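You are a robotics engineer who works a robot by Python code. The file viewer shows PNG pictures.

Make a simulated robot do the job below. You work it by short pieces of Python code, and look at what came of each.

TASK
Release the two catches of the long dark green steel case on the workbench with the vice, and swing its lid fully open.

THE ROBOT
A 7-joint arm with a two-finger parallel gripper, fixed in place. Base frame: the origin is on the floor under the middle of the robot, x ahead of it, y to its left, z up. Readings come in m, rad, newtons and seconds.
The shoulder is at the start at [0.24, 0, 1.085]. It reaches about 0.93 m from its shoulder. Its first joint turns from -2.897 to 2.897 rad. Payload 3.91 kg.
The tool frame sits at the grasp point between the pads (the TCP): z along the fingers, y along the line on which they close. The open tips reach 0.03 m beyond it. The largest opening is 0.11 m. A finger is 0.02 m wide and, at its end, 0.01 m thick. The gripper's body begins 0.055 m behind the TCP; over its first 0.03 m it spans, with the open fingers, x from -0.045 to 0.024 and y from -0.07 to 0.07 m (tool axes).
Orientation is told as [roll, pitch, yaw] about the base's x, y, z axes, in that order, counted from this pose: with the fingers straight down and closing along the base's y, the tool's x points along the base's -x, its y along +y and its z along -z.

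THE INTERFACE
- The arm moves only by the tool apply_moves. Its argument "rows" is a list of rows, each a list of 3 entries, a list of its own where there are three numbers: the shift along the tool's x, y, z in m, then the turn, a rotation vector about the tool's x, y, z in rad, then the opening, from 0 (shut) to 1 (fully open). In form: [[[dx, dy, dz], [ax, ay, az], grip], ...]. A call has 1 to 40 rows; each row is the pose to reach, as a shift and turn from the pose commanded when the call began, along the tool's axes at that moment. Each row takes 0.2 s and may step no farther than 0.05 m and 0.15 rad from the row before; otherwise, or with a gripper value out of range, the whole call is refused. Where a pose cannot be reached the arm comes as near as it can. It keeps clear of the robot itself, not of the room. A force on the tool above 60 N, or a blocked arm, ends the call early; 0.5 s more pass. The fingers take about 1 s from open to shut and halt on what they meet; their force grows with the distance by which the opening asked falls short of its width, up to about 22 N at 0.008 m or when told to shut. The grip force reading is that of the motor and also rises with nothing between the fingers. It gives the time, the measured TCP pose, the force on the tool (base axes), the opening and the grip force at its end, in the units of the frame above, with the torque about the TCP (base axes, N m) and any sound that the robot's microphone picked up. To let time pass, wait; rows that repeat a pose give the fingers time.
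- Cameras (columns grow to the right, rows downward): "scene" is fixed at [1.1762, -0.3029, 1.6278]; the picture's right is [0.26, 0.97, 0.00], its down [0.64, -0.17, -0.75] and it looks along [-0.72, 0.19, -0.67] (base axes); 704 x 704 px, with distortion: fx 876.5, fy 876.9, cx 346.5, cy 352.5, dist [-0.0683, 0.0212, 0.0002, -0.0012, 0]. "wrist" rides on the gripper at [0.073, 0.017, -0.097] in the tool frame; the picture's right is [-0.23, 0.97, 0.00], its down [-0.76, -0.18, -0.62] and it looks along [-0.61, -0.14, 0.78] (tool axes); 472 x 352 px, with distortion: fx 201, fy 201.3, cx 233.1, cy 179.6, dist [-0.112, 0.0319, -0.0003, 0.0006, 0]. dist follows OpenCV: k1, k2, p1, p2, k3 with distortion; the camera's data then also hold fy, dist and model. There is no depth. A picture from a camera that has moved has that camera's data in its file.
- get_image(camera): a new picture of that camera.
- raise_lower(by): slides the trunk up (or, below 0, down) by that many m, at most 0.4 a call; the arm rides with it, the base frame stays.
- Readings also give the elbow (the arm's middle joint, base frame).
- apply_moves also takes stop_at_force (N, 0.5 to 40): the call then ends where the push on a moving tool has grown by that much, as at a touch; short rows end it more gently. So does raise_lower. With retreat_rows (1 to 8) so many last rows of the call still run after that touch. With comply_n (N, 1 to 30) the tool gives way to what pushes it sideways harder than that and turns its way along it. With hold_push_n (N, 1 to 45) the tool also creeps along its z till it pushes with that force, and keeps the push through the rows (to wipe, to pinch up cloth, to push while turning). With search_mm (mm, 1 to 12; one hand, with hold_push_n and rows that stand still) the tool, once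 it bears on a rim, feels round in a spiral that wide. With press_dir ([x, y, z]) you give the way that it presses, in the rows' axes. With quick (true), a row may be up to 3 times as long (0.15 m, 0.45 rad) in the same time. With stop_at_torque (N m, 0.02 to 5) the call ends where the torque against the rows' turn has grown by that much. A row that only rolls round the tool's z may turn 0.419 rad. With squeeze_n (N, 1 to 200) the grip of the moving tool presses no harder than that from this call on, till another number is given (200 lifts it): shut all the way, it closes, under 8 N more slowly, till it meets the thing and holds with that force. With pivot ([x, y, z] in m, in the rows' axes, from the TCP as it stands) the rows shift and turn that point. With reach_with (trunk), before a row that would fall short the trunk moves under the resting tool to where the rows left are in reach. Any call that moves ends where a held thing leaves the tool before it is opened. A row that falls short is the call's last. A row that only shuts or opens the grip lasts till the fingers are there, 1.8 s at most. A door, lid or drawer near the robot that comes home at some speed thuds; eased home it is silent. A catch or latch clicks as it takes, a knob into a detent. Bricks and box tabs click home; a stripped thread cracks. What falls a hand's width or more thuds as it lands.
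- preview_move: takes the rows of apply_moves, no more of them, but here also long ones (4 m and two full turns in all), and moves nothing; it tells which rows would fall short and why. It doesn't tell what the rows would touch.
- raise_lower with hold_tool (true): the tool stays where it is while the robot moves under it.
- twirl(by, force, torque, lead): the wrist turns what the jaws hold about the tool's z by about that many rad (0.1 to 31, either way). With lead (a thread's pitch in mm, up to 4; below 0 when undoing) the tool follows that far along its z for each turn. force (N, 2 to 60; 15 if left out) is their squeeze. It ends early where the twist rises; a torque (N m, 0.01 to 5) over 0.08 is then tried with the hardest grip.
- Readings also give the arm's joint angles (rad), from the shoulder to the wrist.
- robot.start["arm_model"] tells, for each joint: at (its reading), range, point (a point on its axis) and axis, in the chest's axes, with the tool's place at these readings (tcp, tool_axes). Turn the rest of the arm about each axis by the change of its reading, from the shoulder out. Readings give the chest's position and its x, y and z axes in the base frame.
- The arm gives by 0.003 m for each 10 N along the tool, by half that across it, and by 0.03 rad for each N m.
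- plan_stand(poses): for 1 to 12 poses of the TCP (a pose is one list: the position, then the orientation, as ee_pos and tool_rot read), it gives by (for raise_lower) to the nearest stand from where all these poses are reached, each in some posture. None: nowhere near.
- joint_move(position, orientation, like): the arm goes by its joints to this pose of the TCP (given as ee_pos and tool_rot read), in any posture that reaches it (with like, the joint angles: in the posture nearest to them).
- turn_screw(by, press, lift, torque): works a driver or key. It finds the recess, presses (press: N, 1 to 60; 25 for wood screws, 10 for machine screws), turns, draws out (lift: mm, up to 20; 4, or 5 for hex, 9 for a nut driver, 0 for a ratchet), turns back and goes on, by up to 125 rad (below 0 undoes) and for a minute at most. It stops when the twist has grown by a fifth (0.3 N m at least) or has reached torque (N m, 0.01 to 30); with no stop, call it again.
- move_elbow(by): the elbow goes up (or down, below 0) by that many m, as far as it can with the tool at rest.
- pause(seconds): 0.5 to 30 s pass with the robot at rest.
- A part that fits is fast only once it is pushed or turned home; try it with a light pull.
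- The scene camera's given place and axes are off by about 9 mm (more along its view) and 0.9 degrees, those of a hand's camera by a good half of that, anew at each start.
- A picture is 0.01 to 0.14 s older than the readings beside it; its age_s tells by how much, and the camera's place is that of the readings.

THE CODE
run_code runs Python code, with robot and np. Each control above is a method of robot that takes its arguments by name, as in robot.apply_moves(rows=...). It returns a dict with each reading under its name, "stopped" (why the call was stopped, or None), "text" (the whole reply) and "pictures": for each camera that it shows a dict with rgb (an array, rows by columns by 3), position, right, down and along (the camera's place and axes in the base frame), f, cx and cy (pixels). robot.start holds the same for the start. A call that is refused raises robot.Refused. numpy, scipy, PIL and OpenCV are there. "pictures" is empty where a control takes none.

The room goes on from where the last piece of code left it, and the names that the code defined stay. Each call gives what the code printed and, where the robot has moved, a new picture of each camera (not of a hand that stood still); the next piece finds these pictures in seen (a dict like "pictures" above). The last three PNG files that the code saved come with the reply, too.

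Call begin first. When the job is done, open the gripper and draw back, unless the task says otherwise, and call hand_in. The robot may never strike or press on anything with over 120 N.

Request:
begin()

```text
The code runs in /workdir/runs/start0.
time: 0.0
ee_pos: [0.5478, -0.081, 1.2466]
tool_rot: [0.0, 0.001, 0.0]
force: [0.5, -0.4, 0.6]
ft_torque: [0.03, -0.01, 0.02]
gripper_width: 0.11
grip_force: 0.0
joint angles: [-0.888, 2.066, 0.84, 1.862, 0.808, 2.011, 1.796]
elbow: [0.4526, 0.2182, 1.2772]
trunk travel left (down, up): [-0.6, 0.082]
chest position: [0.1399, 0.0007, 1.0845]
chest axes: [[1.0, 0.0, 0.0], [0.0, 1.0, 0.0], [0.0, 0.0, 1.0]]
at 0 s; pictures: scene, wrist
```

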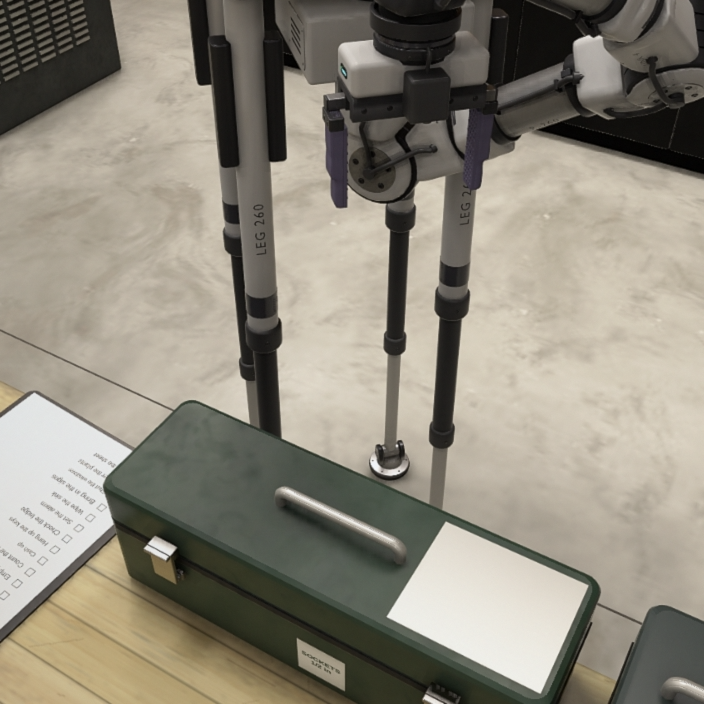

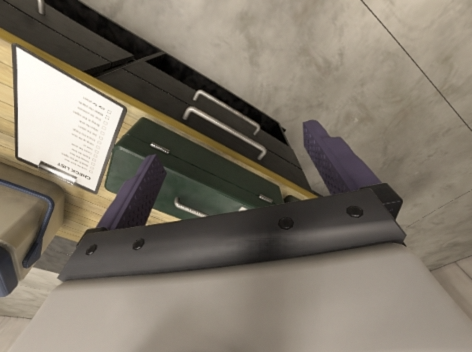

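```python
import numpy as np, cv2
from PIL import Image
s=robot.start
for k,v in s.items():
    if k!='pictures': print(k, v)
for c,p in s['pictures'].items():
    print(c,{k:v for k,v in p.items() if k!='rgb'})
Image.fromarray(s['pictures']['scene']['rgb']).resize((1408,1408),Image.LANCZOS).save('scene.png')
Image.fromarray(s['pictures']['wrist']['rgb']).resize((1416,1056),Image.LANCZOS).save('wrist.png')
```

```text
stopped None
text time: 0.0
ee_pos: [0.5478, -0.081, 1.2466]
tool_rot: [0.0, 0.001, 0.0]
force: [0.5, -0.4, 0.6]
ft_torque: [0.03, -0.01, 0.02]
gripper_width: 0.11
grip_force: 0.0
joint angles: [-0.888, 2.066, 0.84, 1.862, 0.808, 2.011, 1.796]
elbow: [0.4526, 0.2182, 1.2772]
trunk travel left (down, up): [-0.6, 0.082]
chest position: [0.1399, 0.0007, 1.0845]
chest axes: [[1.0, 0.0, 0.0], [0.0, 1.0, 0.0], [0.0, 0.0, 1.0]]
time 0.0
ee_pos [0.5478, -0.081, 1.2466]
tool_rot [0.0, 0.001, 0.0]
force [0.5, -0.4, 0.6]
ft_torque [0.03, -0.01, 0.02]
gripper_width 0.11
grip_force 0.0
joint angles [-0.888, 2.066, 0.84, 1.862, 0.808, 2.011, 1.796]
elbow [0.4526, 0.2182, 1.2772]
trunk travel left (down, up) [-0.6, 0.082]
chest position [0.1399, 0.0007, 1.0845]
chest axes [[1.0, 0.0, 0.0], [0.0, 1.0, 0.0], [0.0, 0.0, 1.0]]
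arm_model {'at': [-0.88925, 2.06717, 0.83933, 1.86227, 0.80879, 2.00992, 1.79664], 'range': [[-2.86234, 2.86234], [-1.15192, 2.16421], [-2.56563, 2.56563], [0.03491, 2.56563], [-2.86234, 2.86234], [-2.00713, 2.00713], [-3.00197, 3.00197]], 'point': [[0.1, 0.0, 0.1], [0.1, 0.0, 0.0], [0.1598, 0.0738, 0.0514], [0.3128, 0.2206, 0.1922], [0.3586, 0.1348, 0.2633], [0.4082, -0.0811, 0.3675], [0.4082, -0.0811, 0.2975]], 'axis': [[0.0, 0.0, -1.0], [0.7766, -0.63, 0.0], [0.554, 0.6829, 0.4762], [0.742, -0.1456, -0.6544], [0.2024, -0.8819, 0.4258], [0.9746, 0.2239, 0.0004], [0.0005, -0.0005, -1.0]], 'slides': [False, False, False, False, False, False, False], 'tcp': [0.4083, -0.0812, 0.1625], 'tool_axes': [[-1.0, 0.0, -0.0005], [0.0, 1.0, -0.0005], [0.0005, -0.0005, -1.0]]}
scene {'position': array([ 1.1762, -0.3029,  1.6278]), 'right': array([0.2577, 0.9662, 0.    ]), 'down': array([ 0.6437, -0.1716, -0.7458]), 'along': array([-0.7206,  0.1922, -0.6661]), 'f': 876.5, 'cx': 346.5, 'cy': 352.5, 'fy': 876.9, 'dist': array([-0.0683,  0.0212,  0.0002, -0.0012,  0.    ]), 'model': 'radial', 'age_s': 0.1}
wrist {'position': array([ 0.4762, -0.0634,  1.3443]), 'right': array([ 0.2279,  0.9736, -0.0017]), 'down': array([ 0.762 , -0.1772,  0.6228]), 'along': array([ 0.6061, -0.1433, -0.7824]), 'f': 201.0, 'cx': 233.1, 'cy': 179.6, 'fy': 201.3, 'dist': array([-0.112 ,  0.0319, -0.0003,  0.0006,  0.    ]), 'model': 'radial', 'age_s': 0.029}
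at 0 s; pictures: scene.png, wrist.png
```

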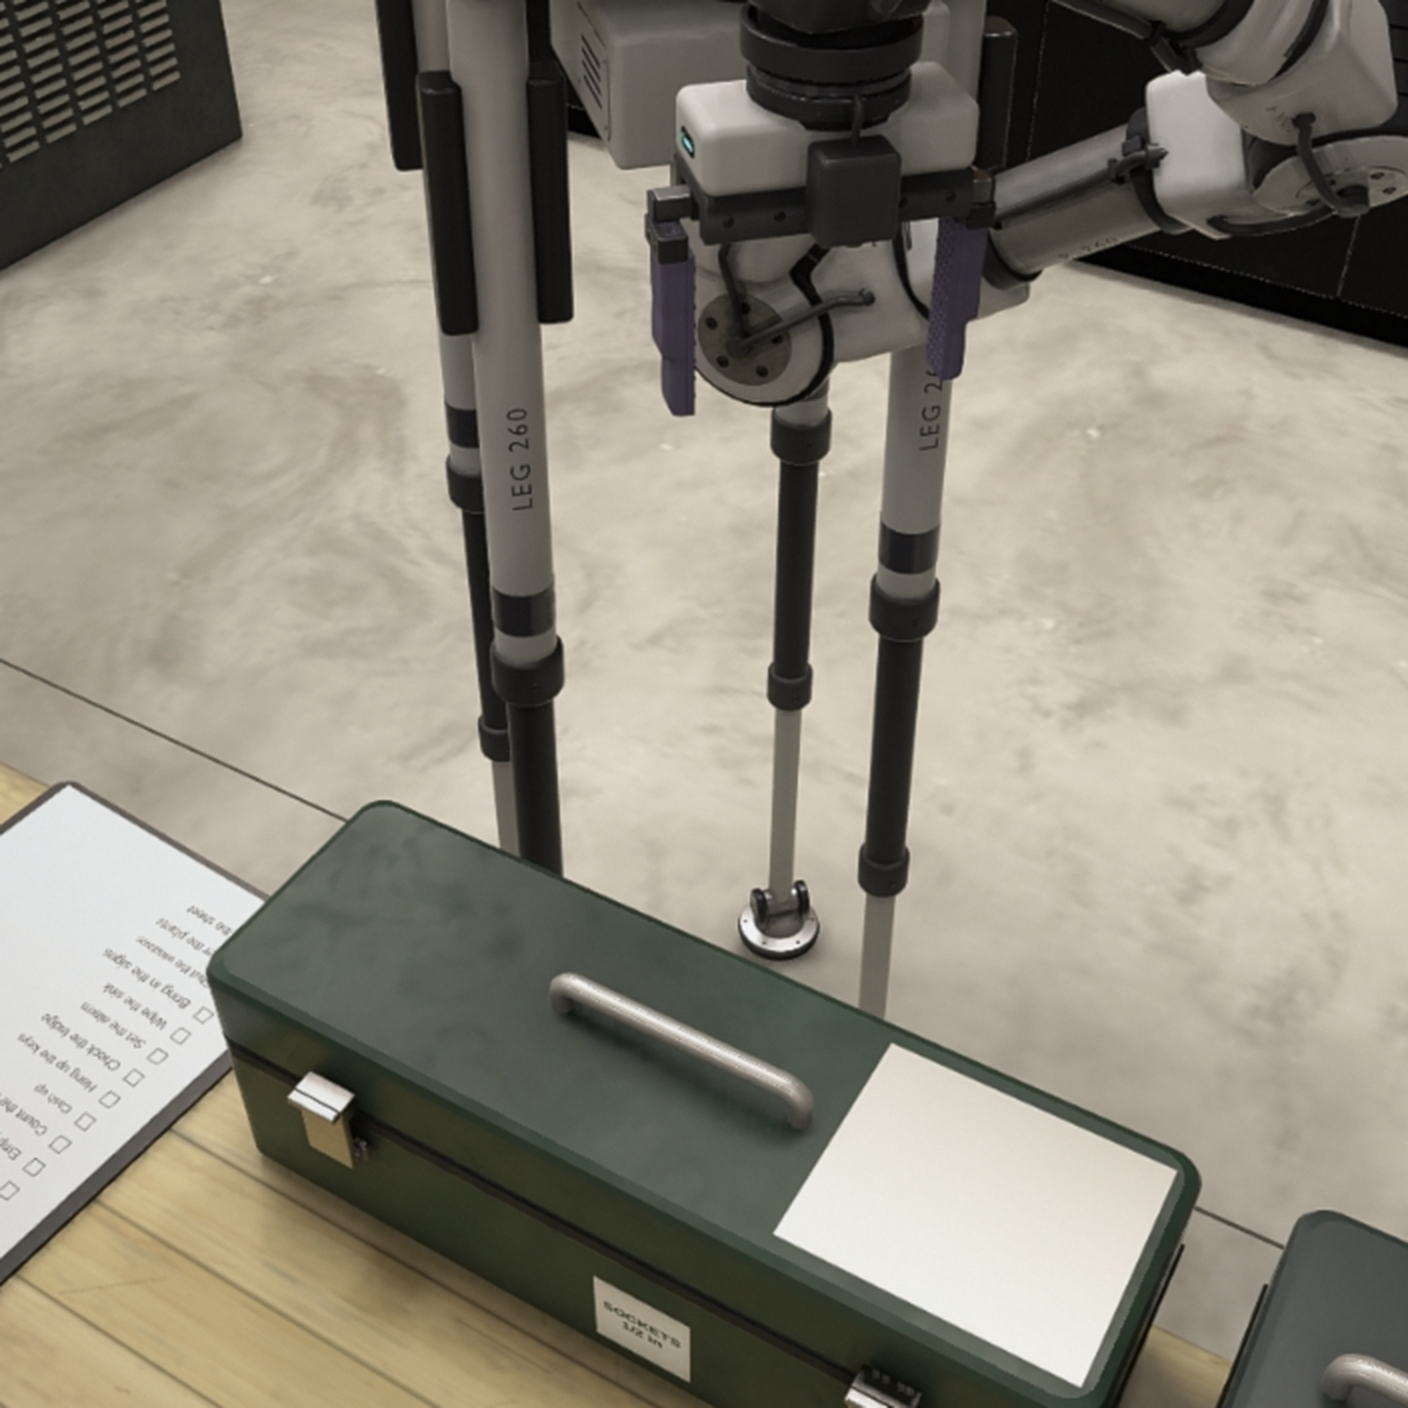

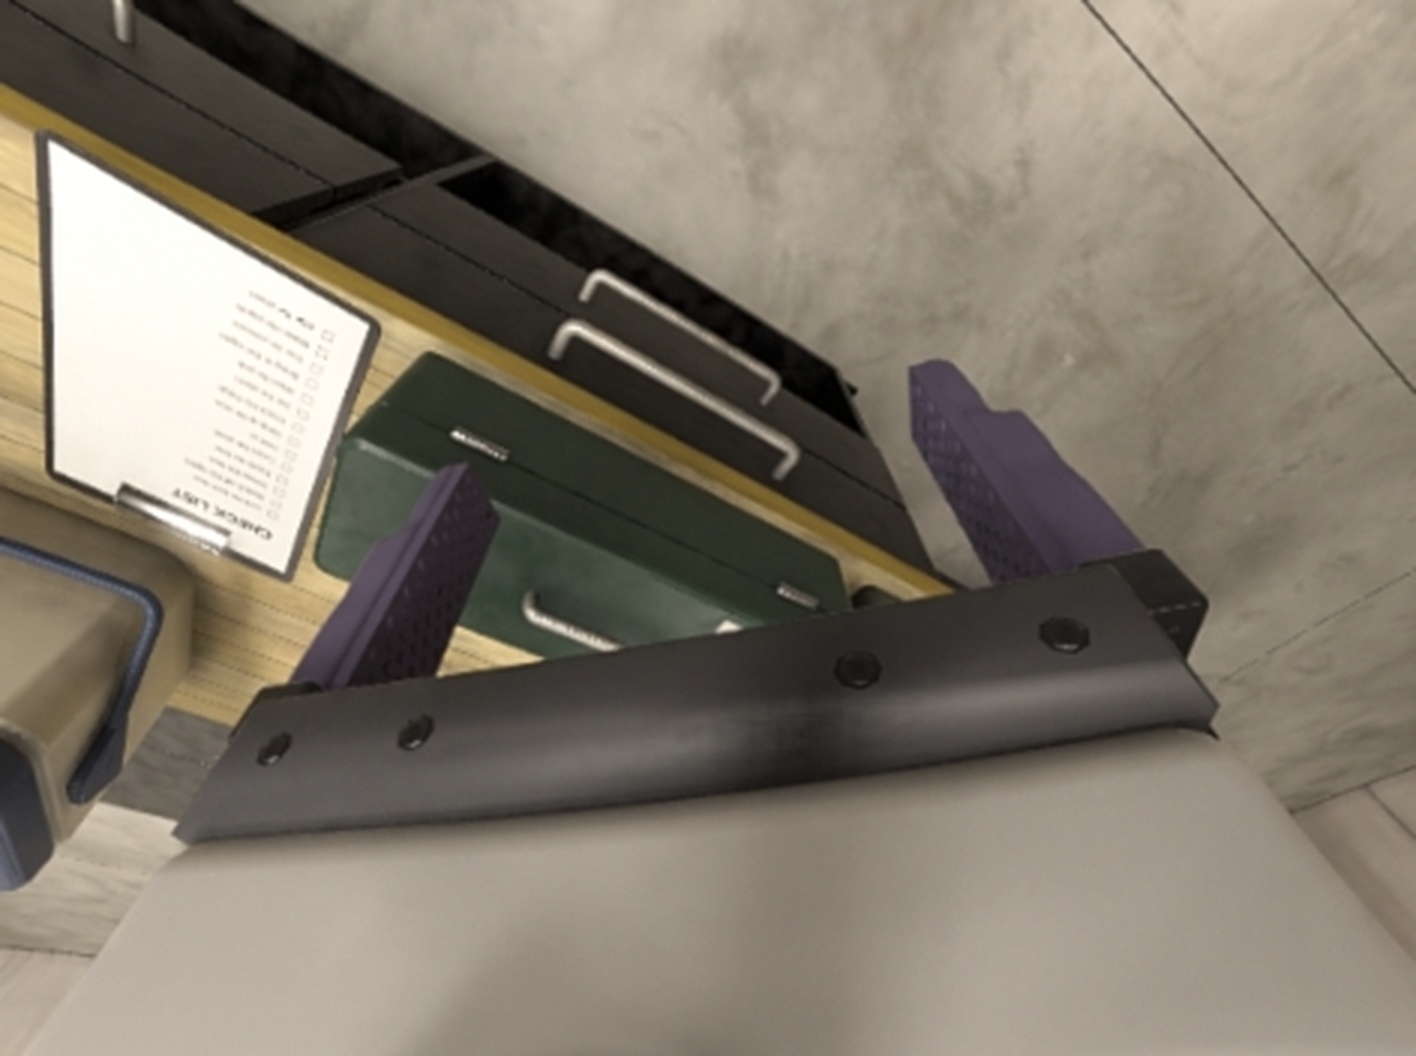

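```python
from scipy.spatial.transform import Rotation as Rot
R0=np.array([[-1,0,0],[0,1,0],[0,0,-1.]])
def rpy2R(rpy): return Rot.from_euler('xyz',rpy).as_matrix()@R0
def R2rpy(R): return Rot.from_matrix(R@R0.T).as_euler('xyz')
def K(p): return np.array([[p['f'],0,p['cx']],[0,p['fy'],p['cy']],[0,0,1]])
def camR(p): return np.array([p['right'],p['down'],p['along']]).T
def ray(p,uv):
    n=cv2.undistortPointsIter(np.array([[uv]],float),K(p),np.array(p['dist'],float),None,None,(3,100,1e-9))[0,0]
    d=camR(p)@np.array([n[0],n[1],1]); return np.array(p['position']),d/np.linalg.norm(d)
def proj(p,X):
    X=np.atleast_2d(np.array(X,float)); Xc=(X-p['position'])@camR(p)
    return cv2.projectPoints(Xc,np.zeros(3),np.zeros(3),K(p),np.array(p['dist'],float))[0][:,0]
def onz(p,uv,z):
    o,d=ray(p,uv); return o+d*(z-o[2])/d[2]
def tri(obs):
    A=np.zeros((3,3));b=np.zeros(3);rs=[]
    for p,uv in obs:
        o,d=ray(p,uv);M=np.eye(3)-np.outer(d,d);A+=M;b+=M@o;rs.append((o,M))
    X=np.linalg.solve(A,b);return X,[round(float(np.linalg.norm(M@(X-o))),4) for o,M in rs]
np.set_printoptions(precision=4,suppress=True)
S0=s['pictures']['scene'];W0=s['pictures']['wrist']
print('handle foot',tri([(S0,(281,503)),(W0,(178,203))]))
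print('far right corner',tri([(S0,(104,484)),(W0,(106,186))]))
print('near right corner',tri([(S0,(190,401)),(W0,(115,146))]))
print('paper corner',tri([(S0,(446,522)),(W0,(241,207))]))
print('clipboard corner',tri([(S0,(34,391)),(W0,(14,43))]))
def crop(p,box,name,sc=4):
    im=Image.fromarray(p['rgb']).crop(box); im=im.resize((im.width*sc,im.height*sc),Image.BICUBIC); im.save(name)
crop(S0,(120,510,220,610),'a.png',10)
crop(S0,(380,500,704,704),'b.png',4)
```

```text
handle foot (array([ 0.7283, -0.2376,  1.0616]), [0.0011, 0.0011])
far right corner (array([ 0.6625, -0.3762,  1.0489]), [0.0036, 0.0036])
near right corner (array([ 0.5847, -0.2945,  1.055 ]), [0.0005, 0.0005])
paper corner (array([ 0.7755, -0.1149,  1.0548]), [0.0022, 0.0022])
clipboard corner (array([ 0.3938, -0.4633,  0.9276]), [0.003, 0.003])
at 0 s; pictures: a.png, b.png
```

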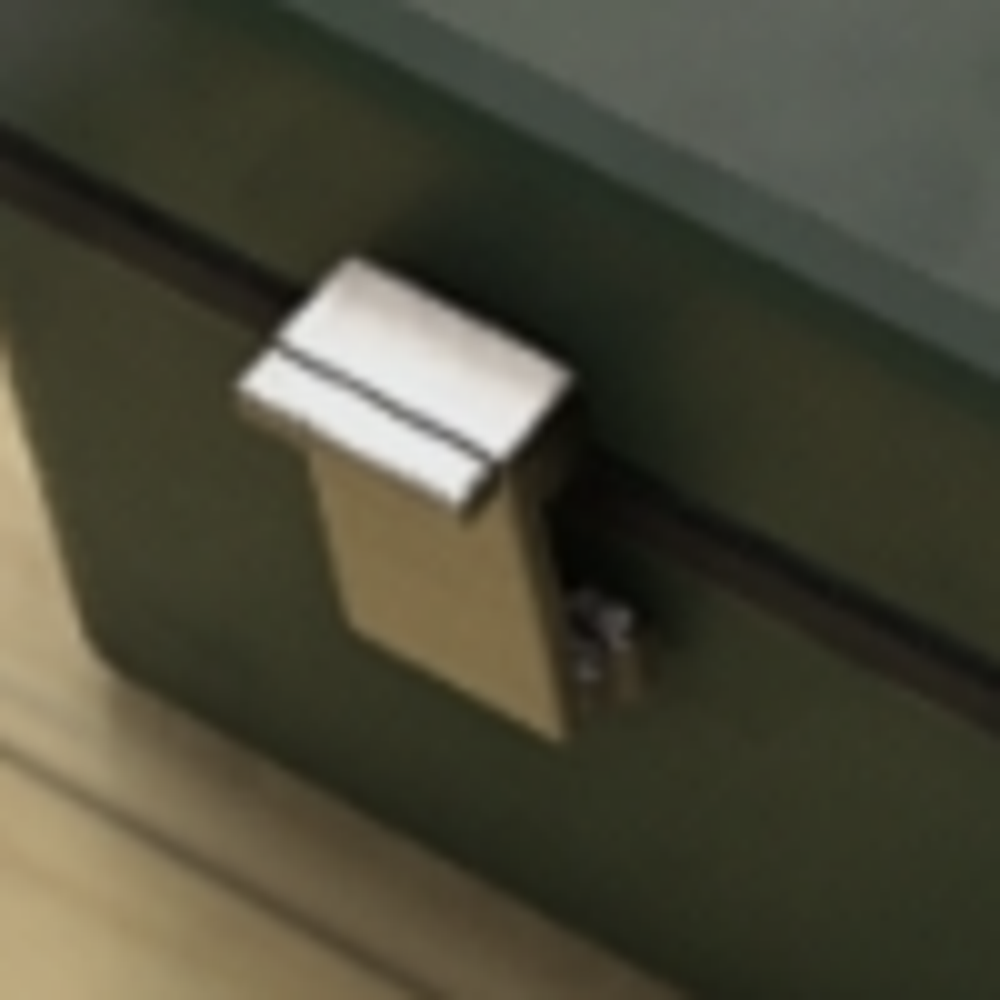

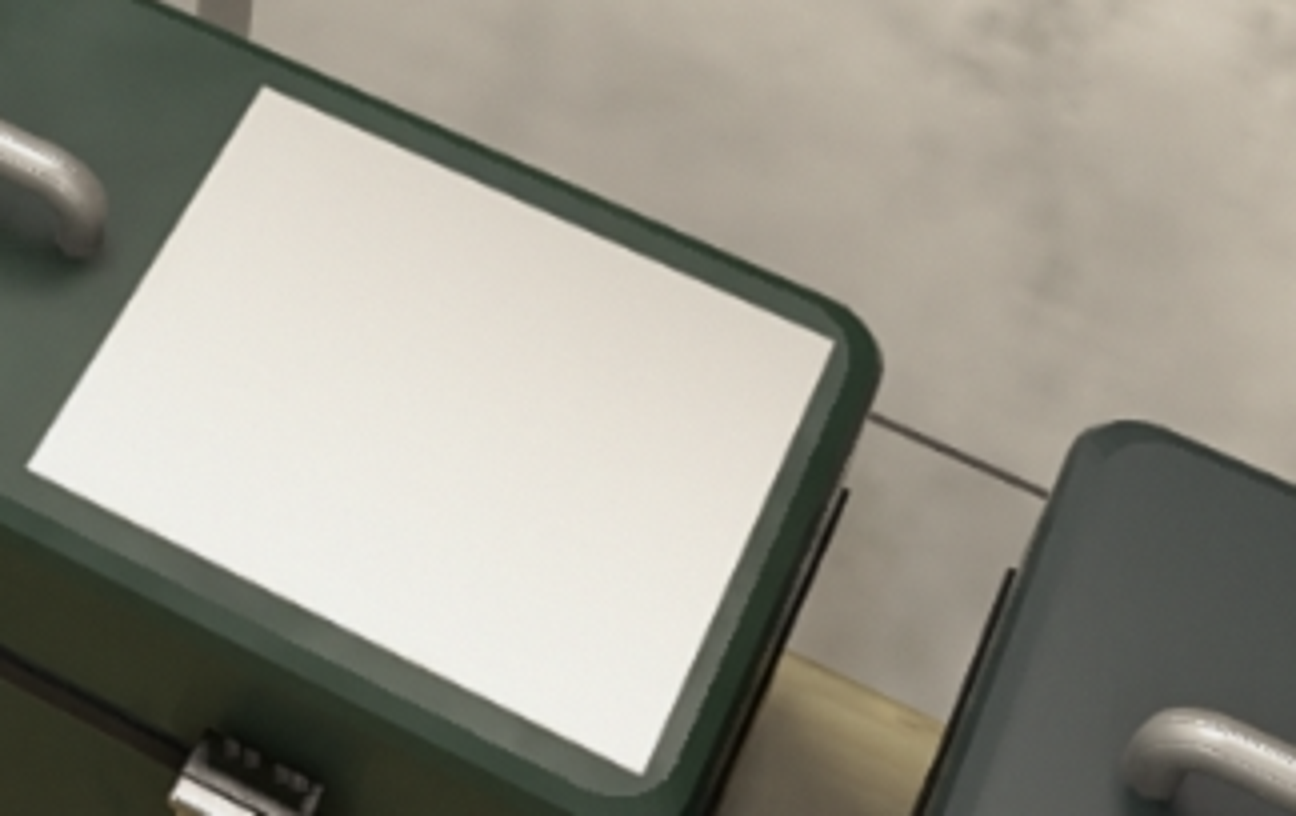

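```python
last=dict(s)
LOG=[]
def note(r,show=True):
    global last
    last=r
    if show: print('t',r.get('time'),'pos',r['ee_pos'],'rot',r['tool_rot'],'F',r['force'],'T',r['ft_torque'],'w',r['gripper_width'],'gf',r['grip_force'],'stop',r['stopped'], 'q',r.get('joint angles'))
    if show:
        for l in r['text'].split('\n'):
            if not any(l.startswith(k) for k in ['time','ee_pos','tool_rot','force:','ft_torque','gripper_width','grip_force','joint angles','elbow','trunk travel','chest']): print('   >>',l)
    return r
def cur(): return np.array(last['ee_pos'],float),rpy2R(last['tool_rot'])
G=[1.0]
def mkrows(poses,grip=None,step=0.03,astep=0.1,start=None):
    p0,Rs=start if start is not None else cur()
    rows=[];pp,Rp=p0,Rs
    g=G[0] if grip is None else grip
    for (p,R) in poses:
        p=np.array(p,float)
        rv=Rot.from_matrix(Rp.T@R).as_rotvec()
        n=max(1,int(np.ceil(max(np.linalg.norm(p-pp)/step,np.linalg.norm(rv)/astep))))
        for i in range(1,n+1):
            pi=pp+(p-pp)*i/n; Ri=Rp@Rot.from_rotvec(rv*i/n).as_matrix()
            rows.append([(Rs.T@(pi-p0)).tolist(),Rot.from_matrix(Rs.T@Ri).as_rotvec().tolist(),g])
        pp,Rp=p,R
    return rows
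def go(p,R=None,grip=None,step=0.03,astep=0.1,show=True,**kw):
    if R is None: R=cur()[1]
    if grip is not None: G[0]=grip
    rows=mkrows([(p,R)],step=step,astep=astep)
    return note(robot.apply_moves(rows=rows,**kw),show)
def prev(poses,**kw):
    print(robot.preview_move(rows=mkrows(poses,**kw))['text'])
def snap(cam='wrist'):
    return robot.get_image(camera=cam)['pictures'][cam]
def save(p,name,sc=3):
    im=Image.fromarray(p['rgb']); im.resize((im.width*sc,im.height*sc),Image.BICUBIC).save(name)
d2r=np.pi/180
prev([([0.62,-0.10,1.32],rpy2R([0,0,40*d2r]))])
go([0.62,-0.10,1.32],rpy2R([0,0,40*d2r]))
W1=snap(); save(W1,'a.png')
```

```text
would fall short: row 3, 4, 5, 6, 7 (row 3: joint 2, 6 at its end (1 is at the shoulder); short by 0.005 m and 0.017 rad; the last pose is in reach with the trunk moved by 0.05 m; with reach_with the robot looks for a place from which the rows are in reach)
t 1.1 pos [0.5784, -0.0884, 1.2769] rot [-0.011, -0.001, 0.297] F [0.4, 0.1, 0.1] T [-0.03, 0.01, 0.02] w 0.11 gf 0.1 stop None q [-0.862, 2.159, 0.908, 1.702, 0.813, 2.009, 1.613]
   >> out of reach, approached as far as the arm can: row 4 (row 4: joint 2, 6 at its end (1 is at the shoulder); short by 0.016 m and 0.105 rad)
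   >> joints allow a turn about the tool's z of: [1.396, -4.538]
at 1 s; pictures: scene, wrist, a.png
```

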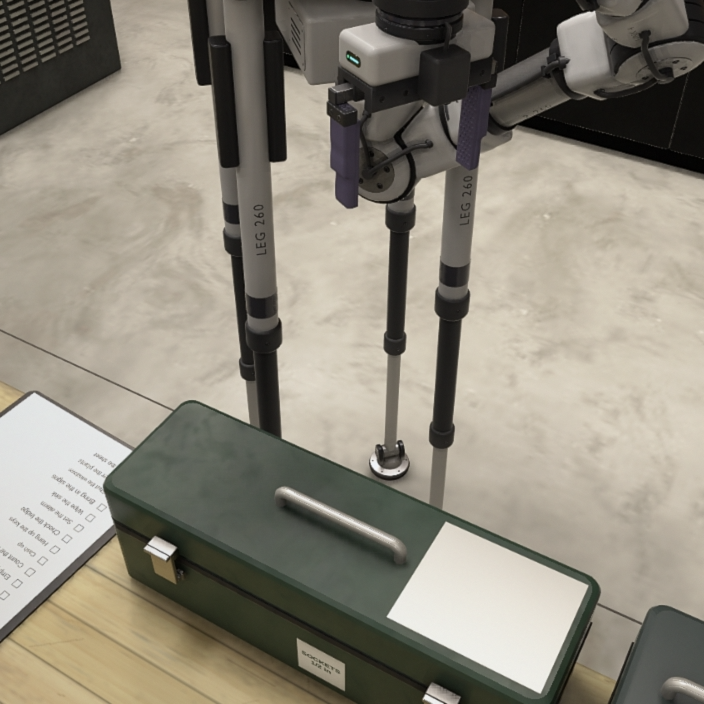

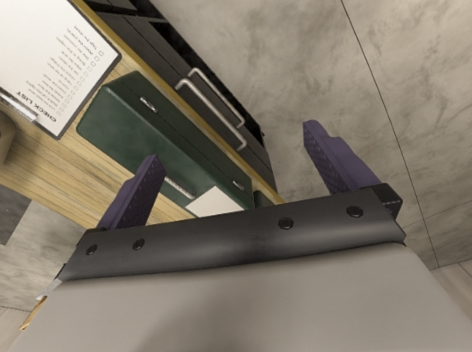

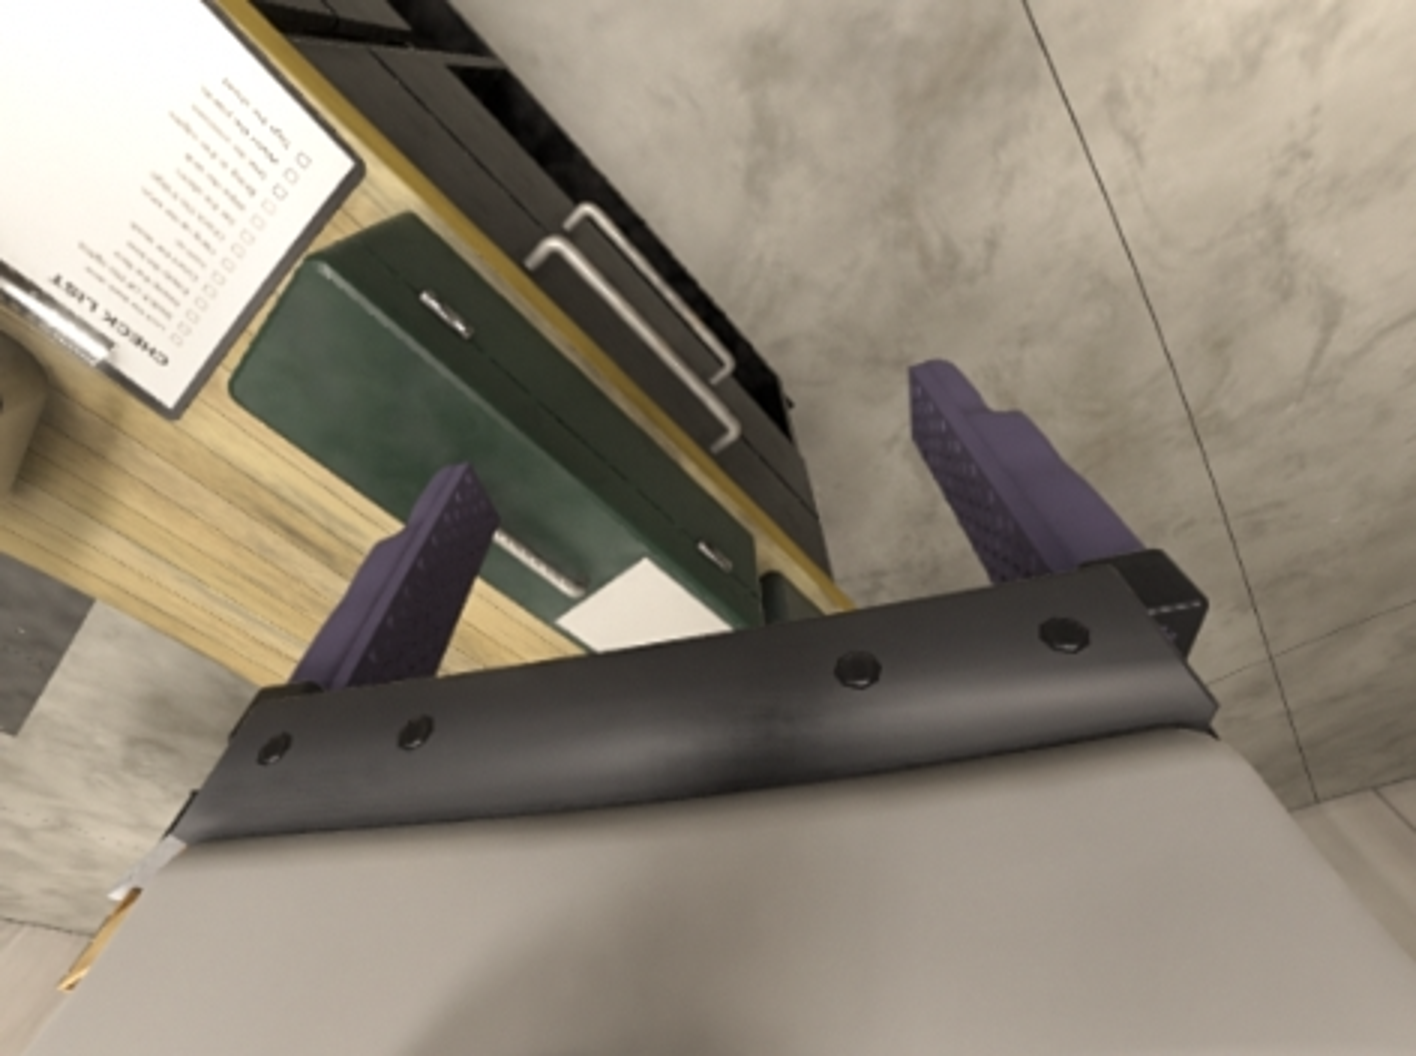

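```python
AM=s['arm_model']
qa=np.array(AM['at']);QR=np.array(AM['range']);PT=np.array(AM['point']);AX=np.array(AM['axis']);AX/=np.linalg.norm(AX,axis=1)[:,None]
TCP0=np.array(AM['tcp']);TA=np.array(AM['tool_axes']).T
TA=Rot.from_matrix(TA).as_matrix()
def fk(q,chest=None,full=False):
    if chest is None: chest=np.array(last['chest position'])
    R=np.eye(3);t=np.zeros(3);pts=[];axs=[]
    for i in range(7):
        pts.append(R@PT[i]+t+chest);axs.append(R@AX[i])
        Ri=Rot.from_rotvec(AX[i]*(q[i]-qa[i])).as_matrix()
        t=t+R@(PT[i]-Ri@PT[i]);R=R@Ri
    p=R@TCP0+t+chest
    if full: return p,R@TA,np.array(pts),np.array(axs)
    return p,R@TA
from scipy.optimize import least_squares
def ik(p,R,q0,chest=None,w=0.002,margin=0.0):
    def f(q):
        pp,RR=fk(q,chest)
        return np.r_[pp-p,0.2*Rot.from_matrix(RR@R.T).as_rotvec(),w*(q-q0)]
    lo=QR[:,0]+margin;hi=QR[:,1]-margin
    r=least_squares(f,np.clip(q0,lo+1e-4,hi-1e-4),bounds=(lo,hi))
    return r.x,np.linalg.norm(r.fun[:6])
print(fk(last['joint angles']),cur())
note(robot.raise_lower(by=0.08)); print(last['text'])
```

```text
(array([ 0.578 , -0.0884,  1.2755]), array([[-0.9557, -0.2943,  0.0016],
       [-0.2943,  0.9556, -0.0119],
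       [ 0.002 , -0.0118, -0.9999]])) (array([ 0.5784, -0.0884,  1.2769]), array([[-0.9562, -0.2926,  0.0042],
       [-0.2927,  0.9562, -0.0102],
       [-0.001 , -0.011 , -0.9999]]))
t 2.7 pos [0.5786, -0.0892, 1.3549] rot [-0.012, 0.001, 0.297] F [0.8, -0.8, 0.3] T [-0.02, 0.01, 0.02] w 0.11 gf 0.1 stop None q [-0.86, 2.157, 0.908, 1.703, 0.815, 2.009, 1.614]
time: 2.7
ee_pos: [0.5786, -0.0892, 1.3549]
tool_rot: [-0.012, 0.001, 0.297]
force: [0.8, -0.8, 0.3]
ft_torque: [-0.02, 0.01, 0.02]
gripper_width: 0.11
grip_force: 0.1
joint angles: [-0.86, 2.157, 0.908, 1.703, 0.815, 2.009, 1.614]
elbow: [0.4477, 0.1992, 1.3812]
trunk travel left (down, up): [-0.68, 0.002]
chest position: [0.1398, -0.0012, 1.1647]
chest axes: [[1.0, 0.0, -0.0003], [0.0, 1.0, 0.0], [0.0003, 0.0, 1.0]]
at 3 s; pictures: scene, wrist
```

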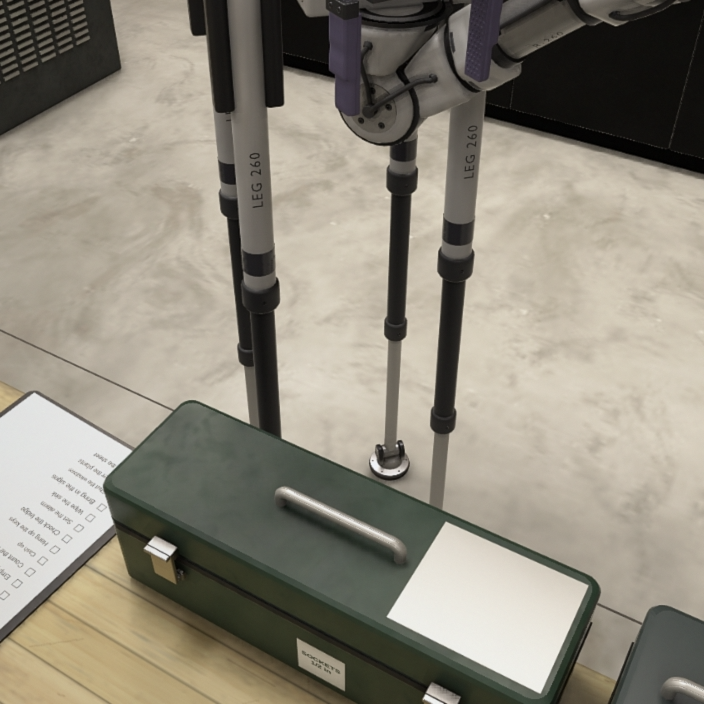

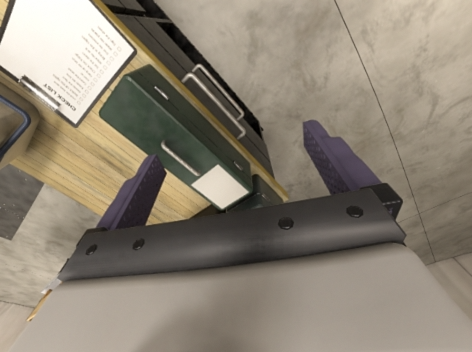

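```python
W2=seen['wrist']
def safe_go(p,R=None,**kw):
    if R is None: R=cur()[1]
    t=robot.preview_move(rows=mkrows([(p,R)]))['text']
    if 'would fall short' in t and not t.startswith('no'):
        print('PREVIEW:',t); return None
    return go(p,R,**kw)
prev([([0.72,-0.08,1.30],rpy2R([0,-10*d2r,20*d2r]))])
safe_go([0.72,-0.08,1.30],rpy2R([0,-10*d2r,20*d2r]))
W3=snap(); save(W3,'a.png')
```

```text
every row is in reach
t 4.4 pos [0.7196, -0.08, 1.3024] rot [0.006, -0.176, 0.352] F [0.1, -0.4, -0.7] T [0.0, 0.0, -0.01] w 0.11 gf 0.0 stop None q [-0.717, 2.112, 1.18, 1.531, 1.19, 1.892, 1.824]
   >> joints allow a turn about the tool's z of: [1.222, -4.712]
at 4 s; pictures: scene, wrist, a.png
```

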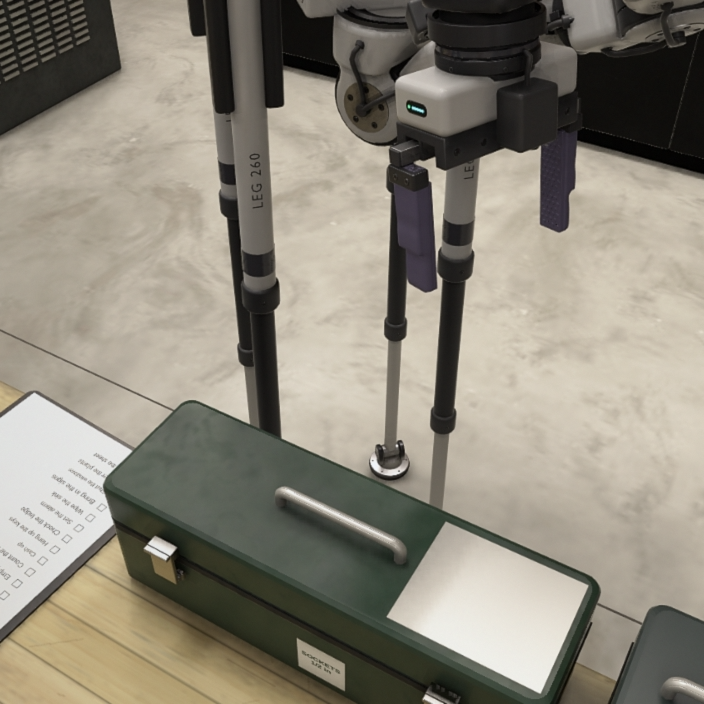

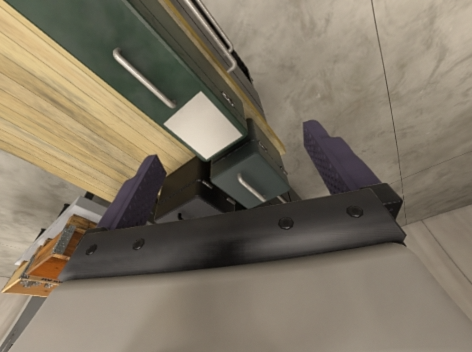

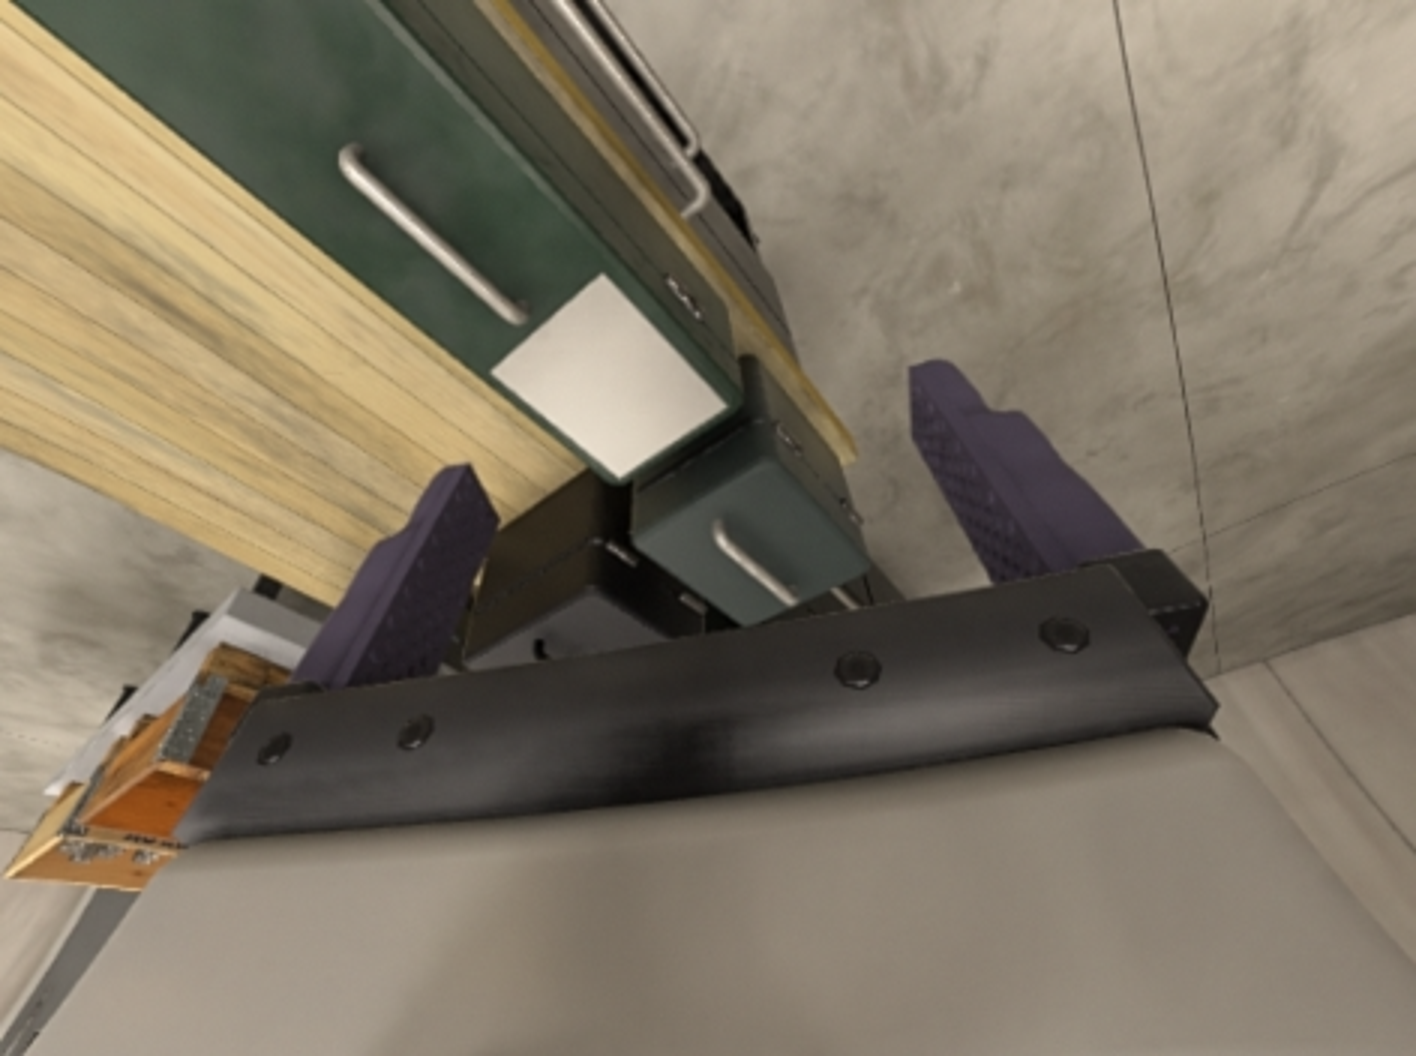

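```python
def safe_go(p,R=None,**kw):
    if R is None: R=cur()[1]
    t=robot.preview_move(rows=mkrows([(p,R)]))['text']
    if 'every row is in reach' not in t:
        print('PREVIEW:',t); return None
    return go(p,R,**kw)
safe_go([0.83,-0.30,1.24],rpy2R([0,0,135*d2r]))
W4=snap(); save(W4,'a.png')
```

```text
t 9.0 pos [0.8299, -0.3014, 1.2397] rot [0.004, 0.001, 2.357] F [0.3, 1.3, 1.2] T [0.02, 0.02, 0.04] w 0.11 gf 0.1 stop None q [0.244, 2.009, 1.707, 0.417, 1.26, 1.915, 0.099]
   >> joints allow a turn about the tool's z of: [2.793, -3.142]
at 9 s; pictures: scene, wrist, a.png
```

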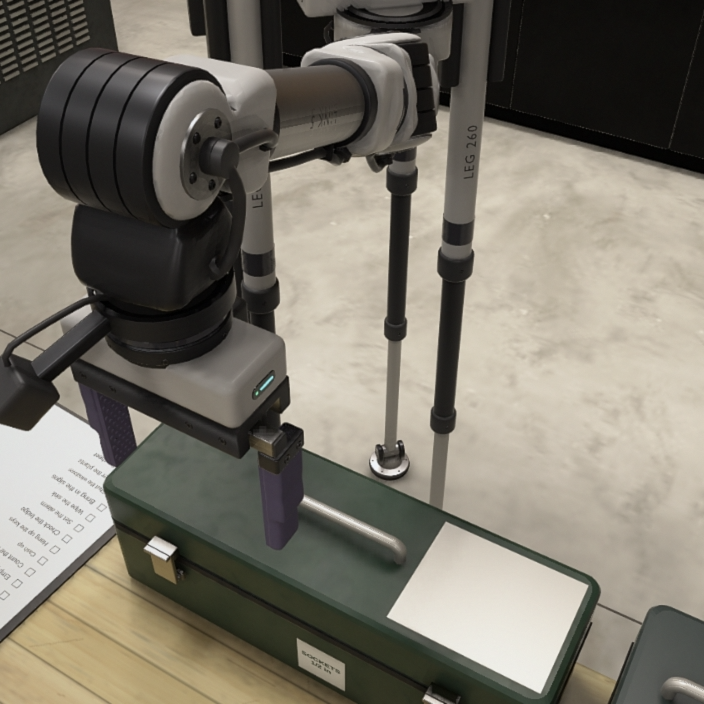

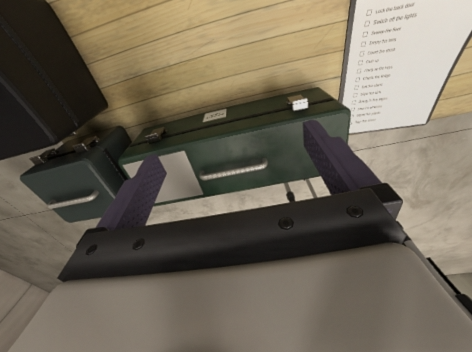

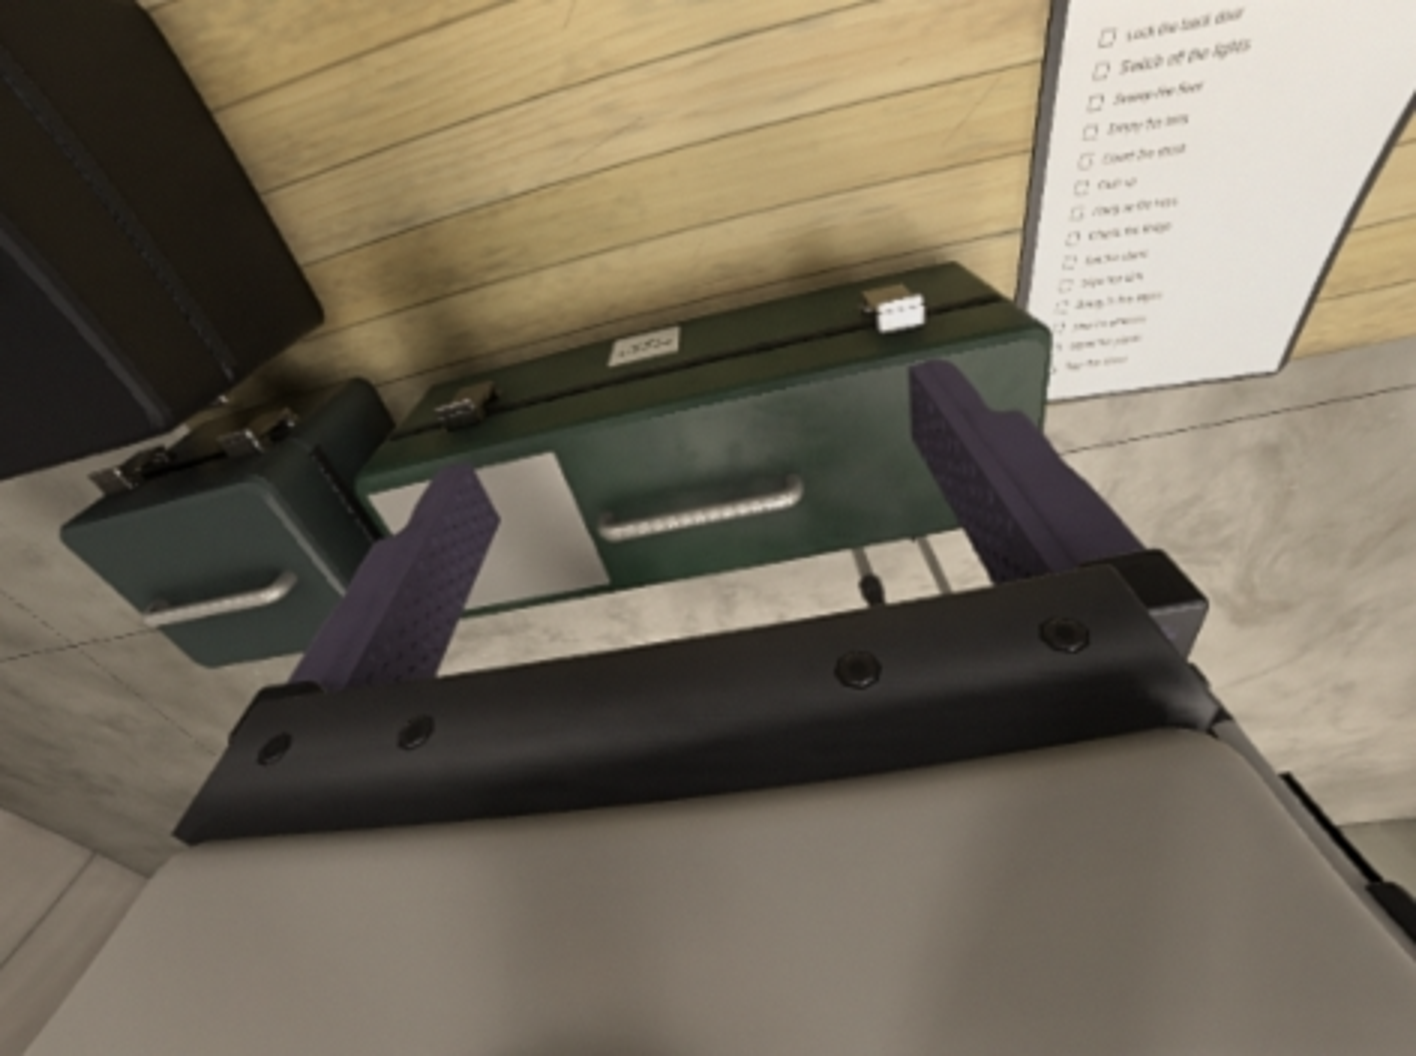

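```python
S4=seen['scene']
safe_go([0.76,-0.32,1.27],rpy2R([0,-15*d2r,235*d2r]))
W5=snap(); save(W5,'a.png')
```

```text
t 13.1 pos [0.7598, -0.3203, 1.2699] rot [-0.002, -0.258, -2.182] F [0.2, -0.7, 0.0] T [-0.01, -0.01, -0.03] w 0.11 gf 0.1 stop None q [-0.005, 2.084, 1.588, 0.841, 0.909, 1.812, -1.929]
   >> joints allow a turn about the tool's z of: [4.887, -1.047]
at 13 s; pictures: scene, wrist, a.png
```

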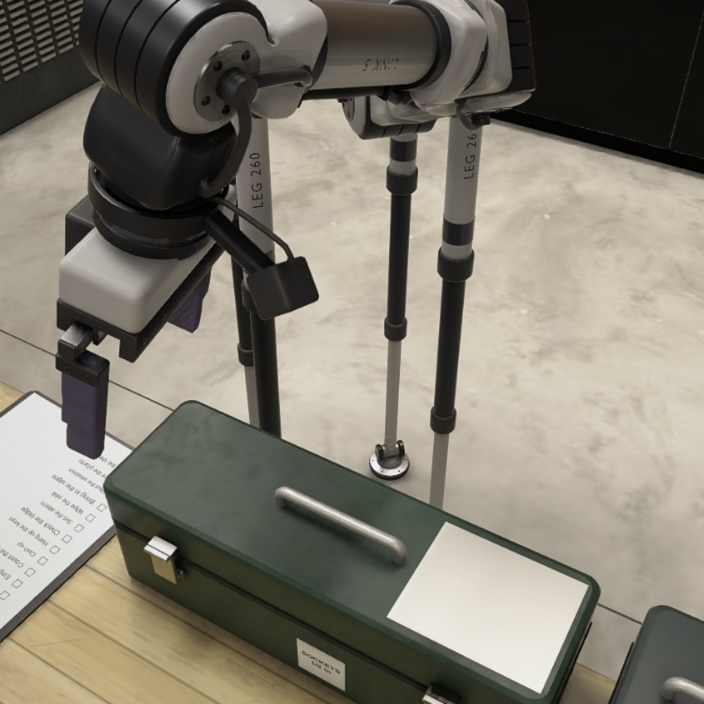

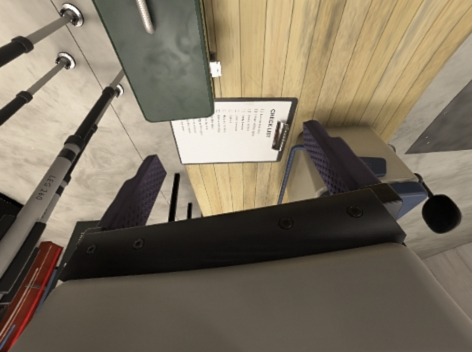

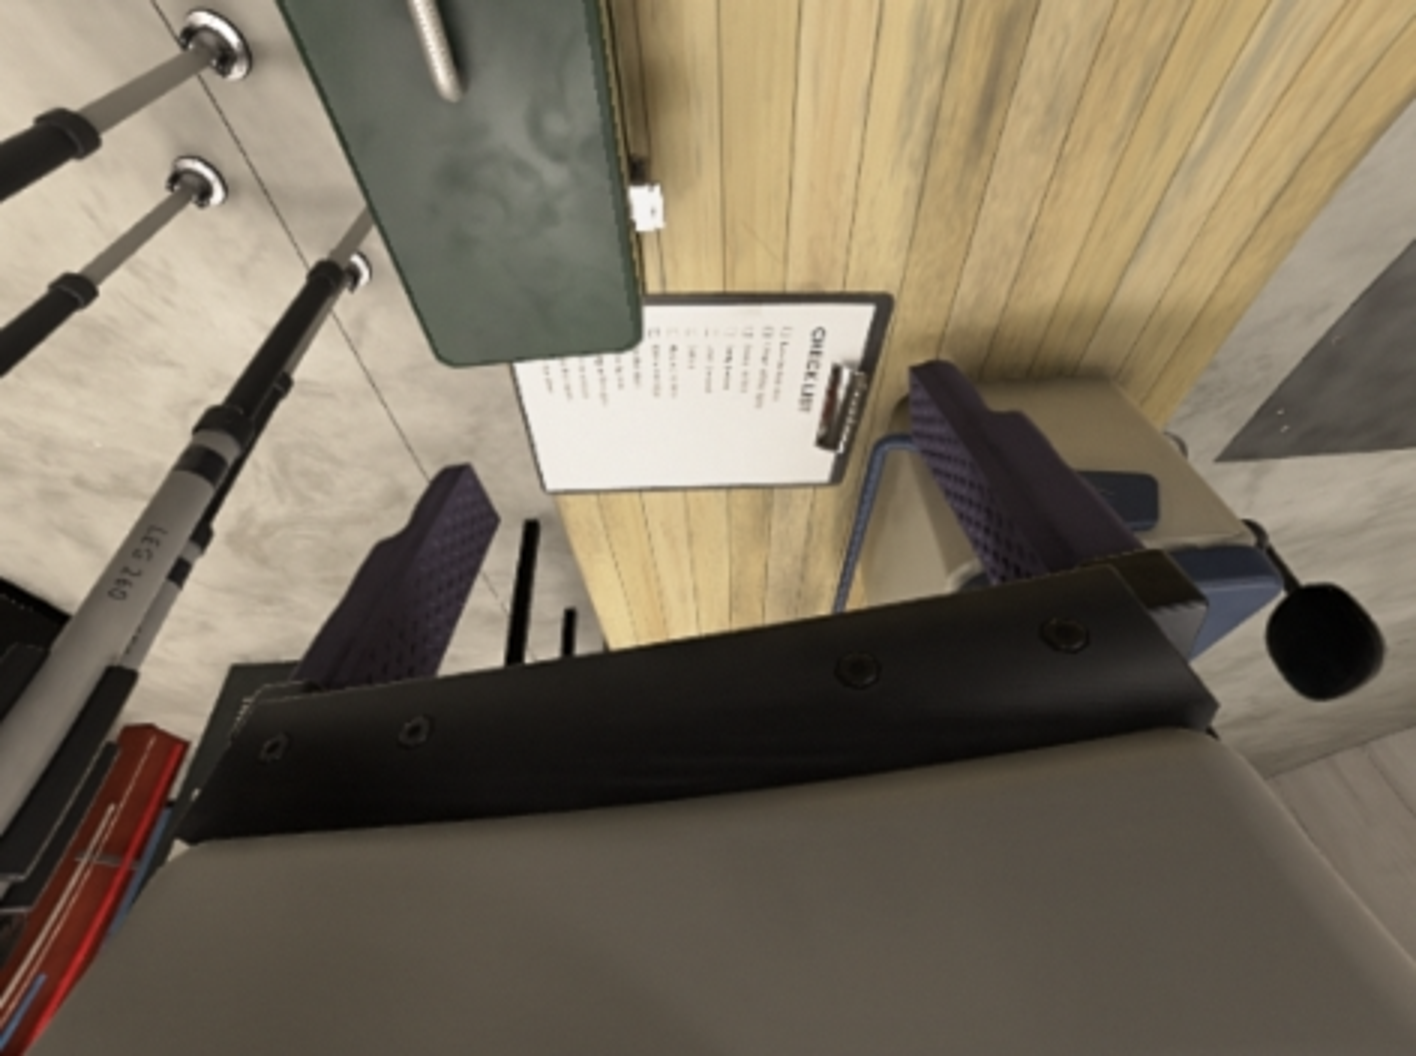

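```python
def u3(x,y,sc=3,o=(0,0)): return ((x+0.5)/sc-0.5+o[0],(y+0.5)/sc-0.5+o[1])
oS=(120,510)
print('A outer -u',tri([(S0,u3(237,386,10,oS)),(W4,u3(922,294)),(W5,u3(664,228))]))
print('A outer +u',tri([(S0,u3(463,505,10,oS)),(W4,u3(877,301)),(W5,u3(661,183))]))
print('A inner -u',tri([(S0,u3(355,257,10,oS)),(W4,u3(924,322)),(W5,u3(637,232))]))
print('A inner +u',tri([(S0,u3(577,376,10,oS)),(W4,u3(880,332)),(W5,u3(630,187))]))
print('wrist only',tri([(W4,u3(922,294)),(W5,u3(664,228))]),tri([(W4,u3(877,301)),(W5,u3(661,183))]))
ob=(380,500)
print('sheet near -u',tri([(S0,u3(263,86,4,ob)),(W3,u3(603,273)),(W4,u3(610,582)),(W1,u3(645,559))]))
print('sheet far -u',tri([(S0,u3(27,467,4,ob)),(W3,u3(492,372)),(W4,u3(553,452)),(W1,u3(557,623))]))
print('sheet far +u',tri([(S0,u3(643,774,4,ob)),(W3,u3(620,479)),(W4,u3(368,496))]))
print('sheet near +u',tri([(S0,u3(835,342,4,ob)),(W3,u3(728,406))]))
crop(W4,(130,80,360,200),'a.png',6)
```

```text
A outer -u (array([ 0.7231, -0.3503,  1.0294]), [0.0049, 0.0055, 0.0036])
A outer +u (array([ 0.7405, -0.3341,  1.0308]), [0.0043, 0.0056, 0.0039])
A inner -u (array([ 0.7128, -0.34  ,  1.0304]), [0.0042, 0.0052, 0.0034])
A inner +u (array([ 0.729 , -0.3233,  1.0305]), [0.0042, 0.0051, 0.0037])
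wrist only (array([ 0.7207, -0.3494,  1.0199]), [0.0036, 0.0036]) (array([ 0.7377, -0.3334,  1.0186]), [0.0038, 0.0038])
sheet near -u (array([ 0.7788, -0.1149,  1.0559]), [0.0027, 0.0014, 0.004, 0.002])
sheet far -u (array([ 0.8486, -0.1836,  1.0555]), [0.0021, 0.0007, 0.003, 0.0014])
sheet far +u (array([ 0.9327, -0.1004,  1.0564]), [0.0007, 0.0014, 0.0009])
sheet near +u (array([ 0.8616, -0.0305,  1.0557]), [0.0021, 0.0021])
at 13 s; pictures: a.png
```

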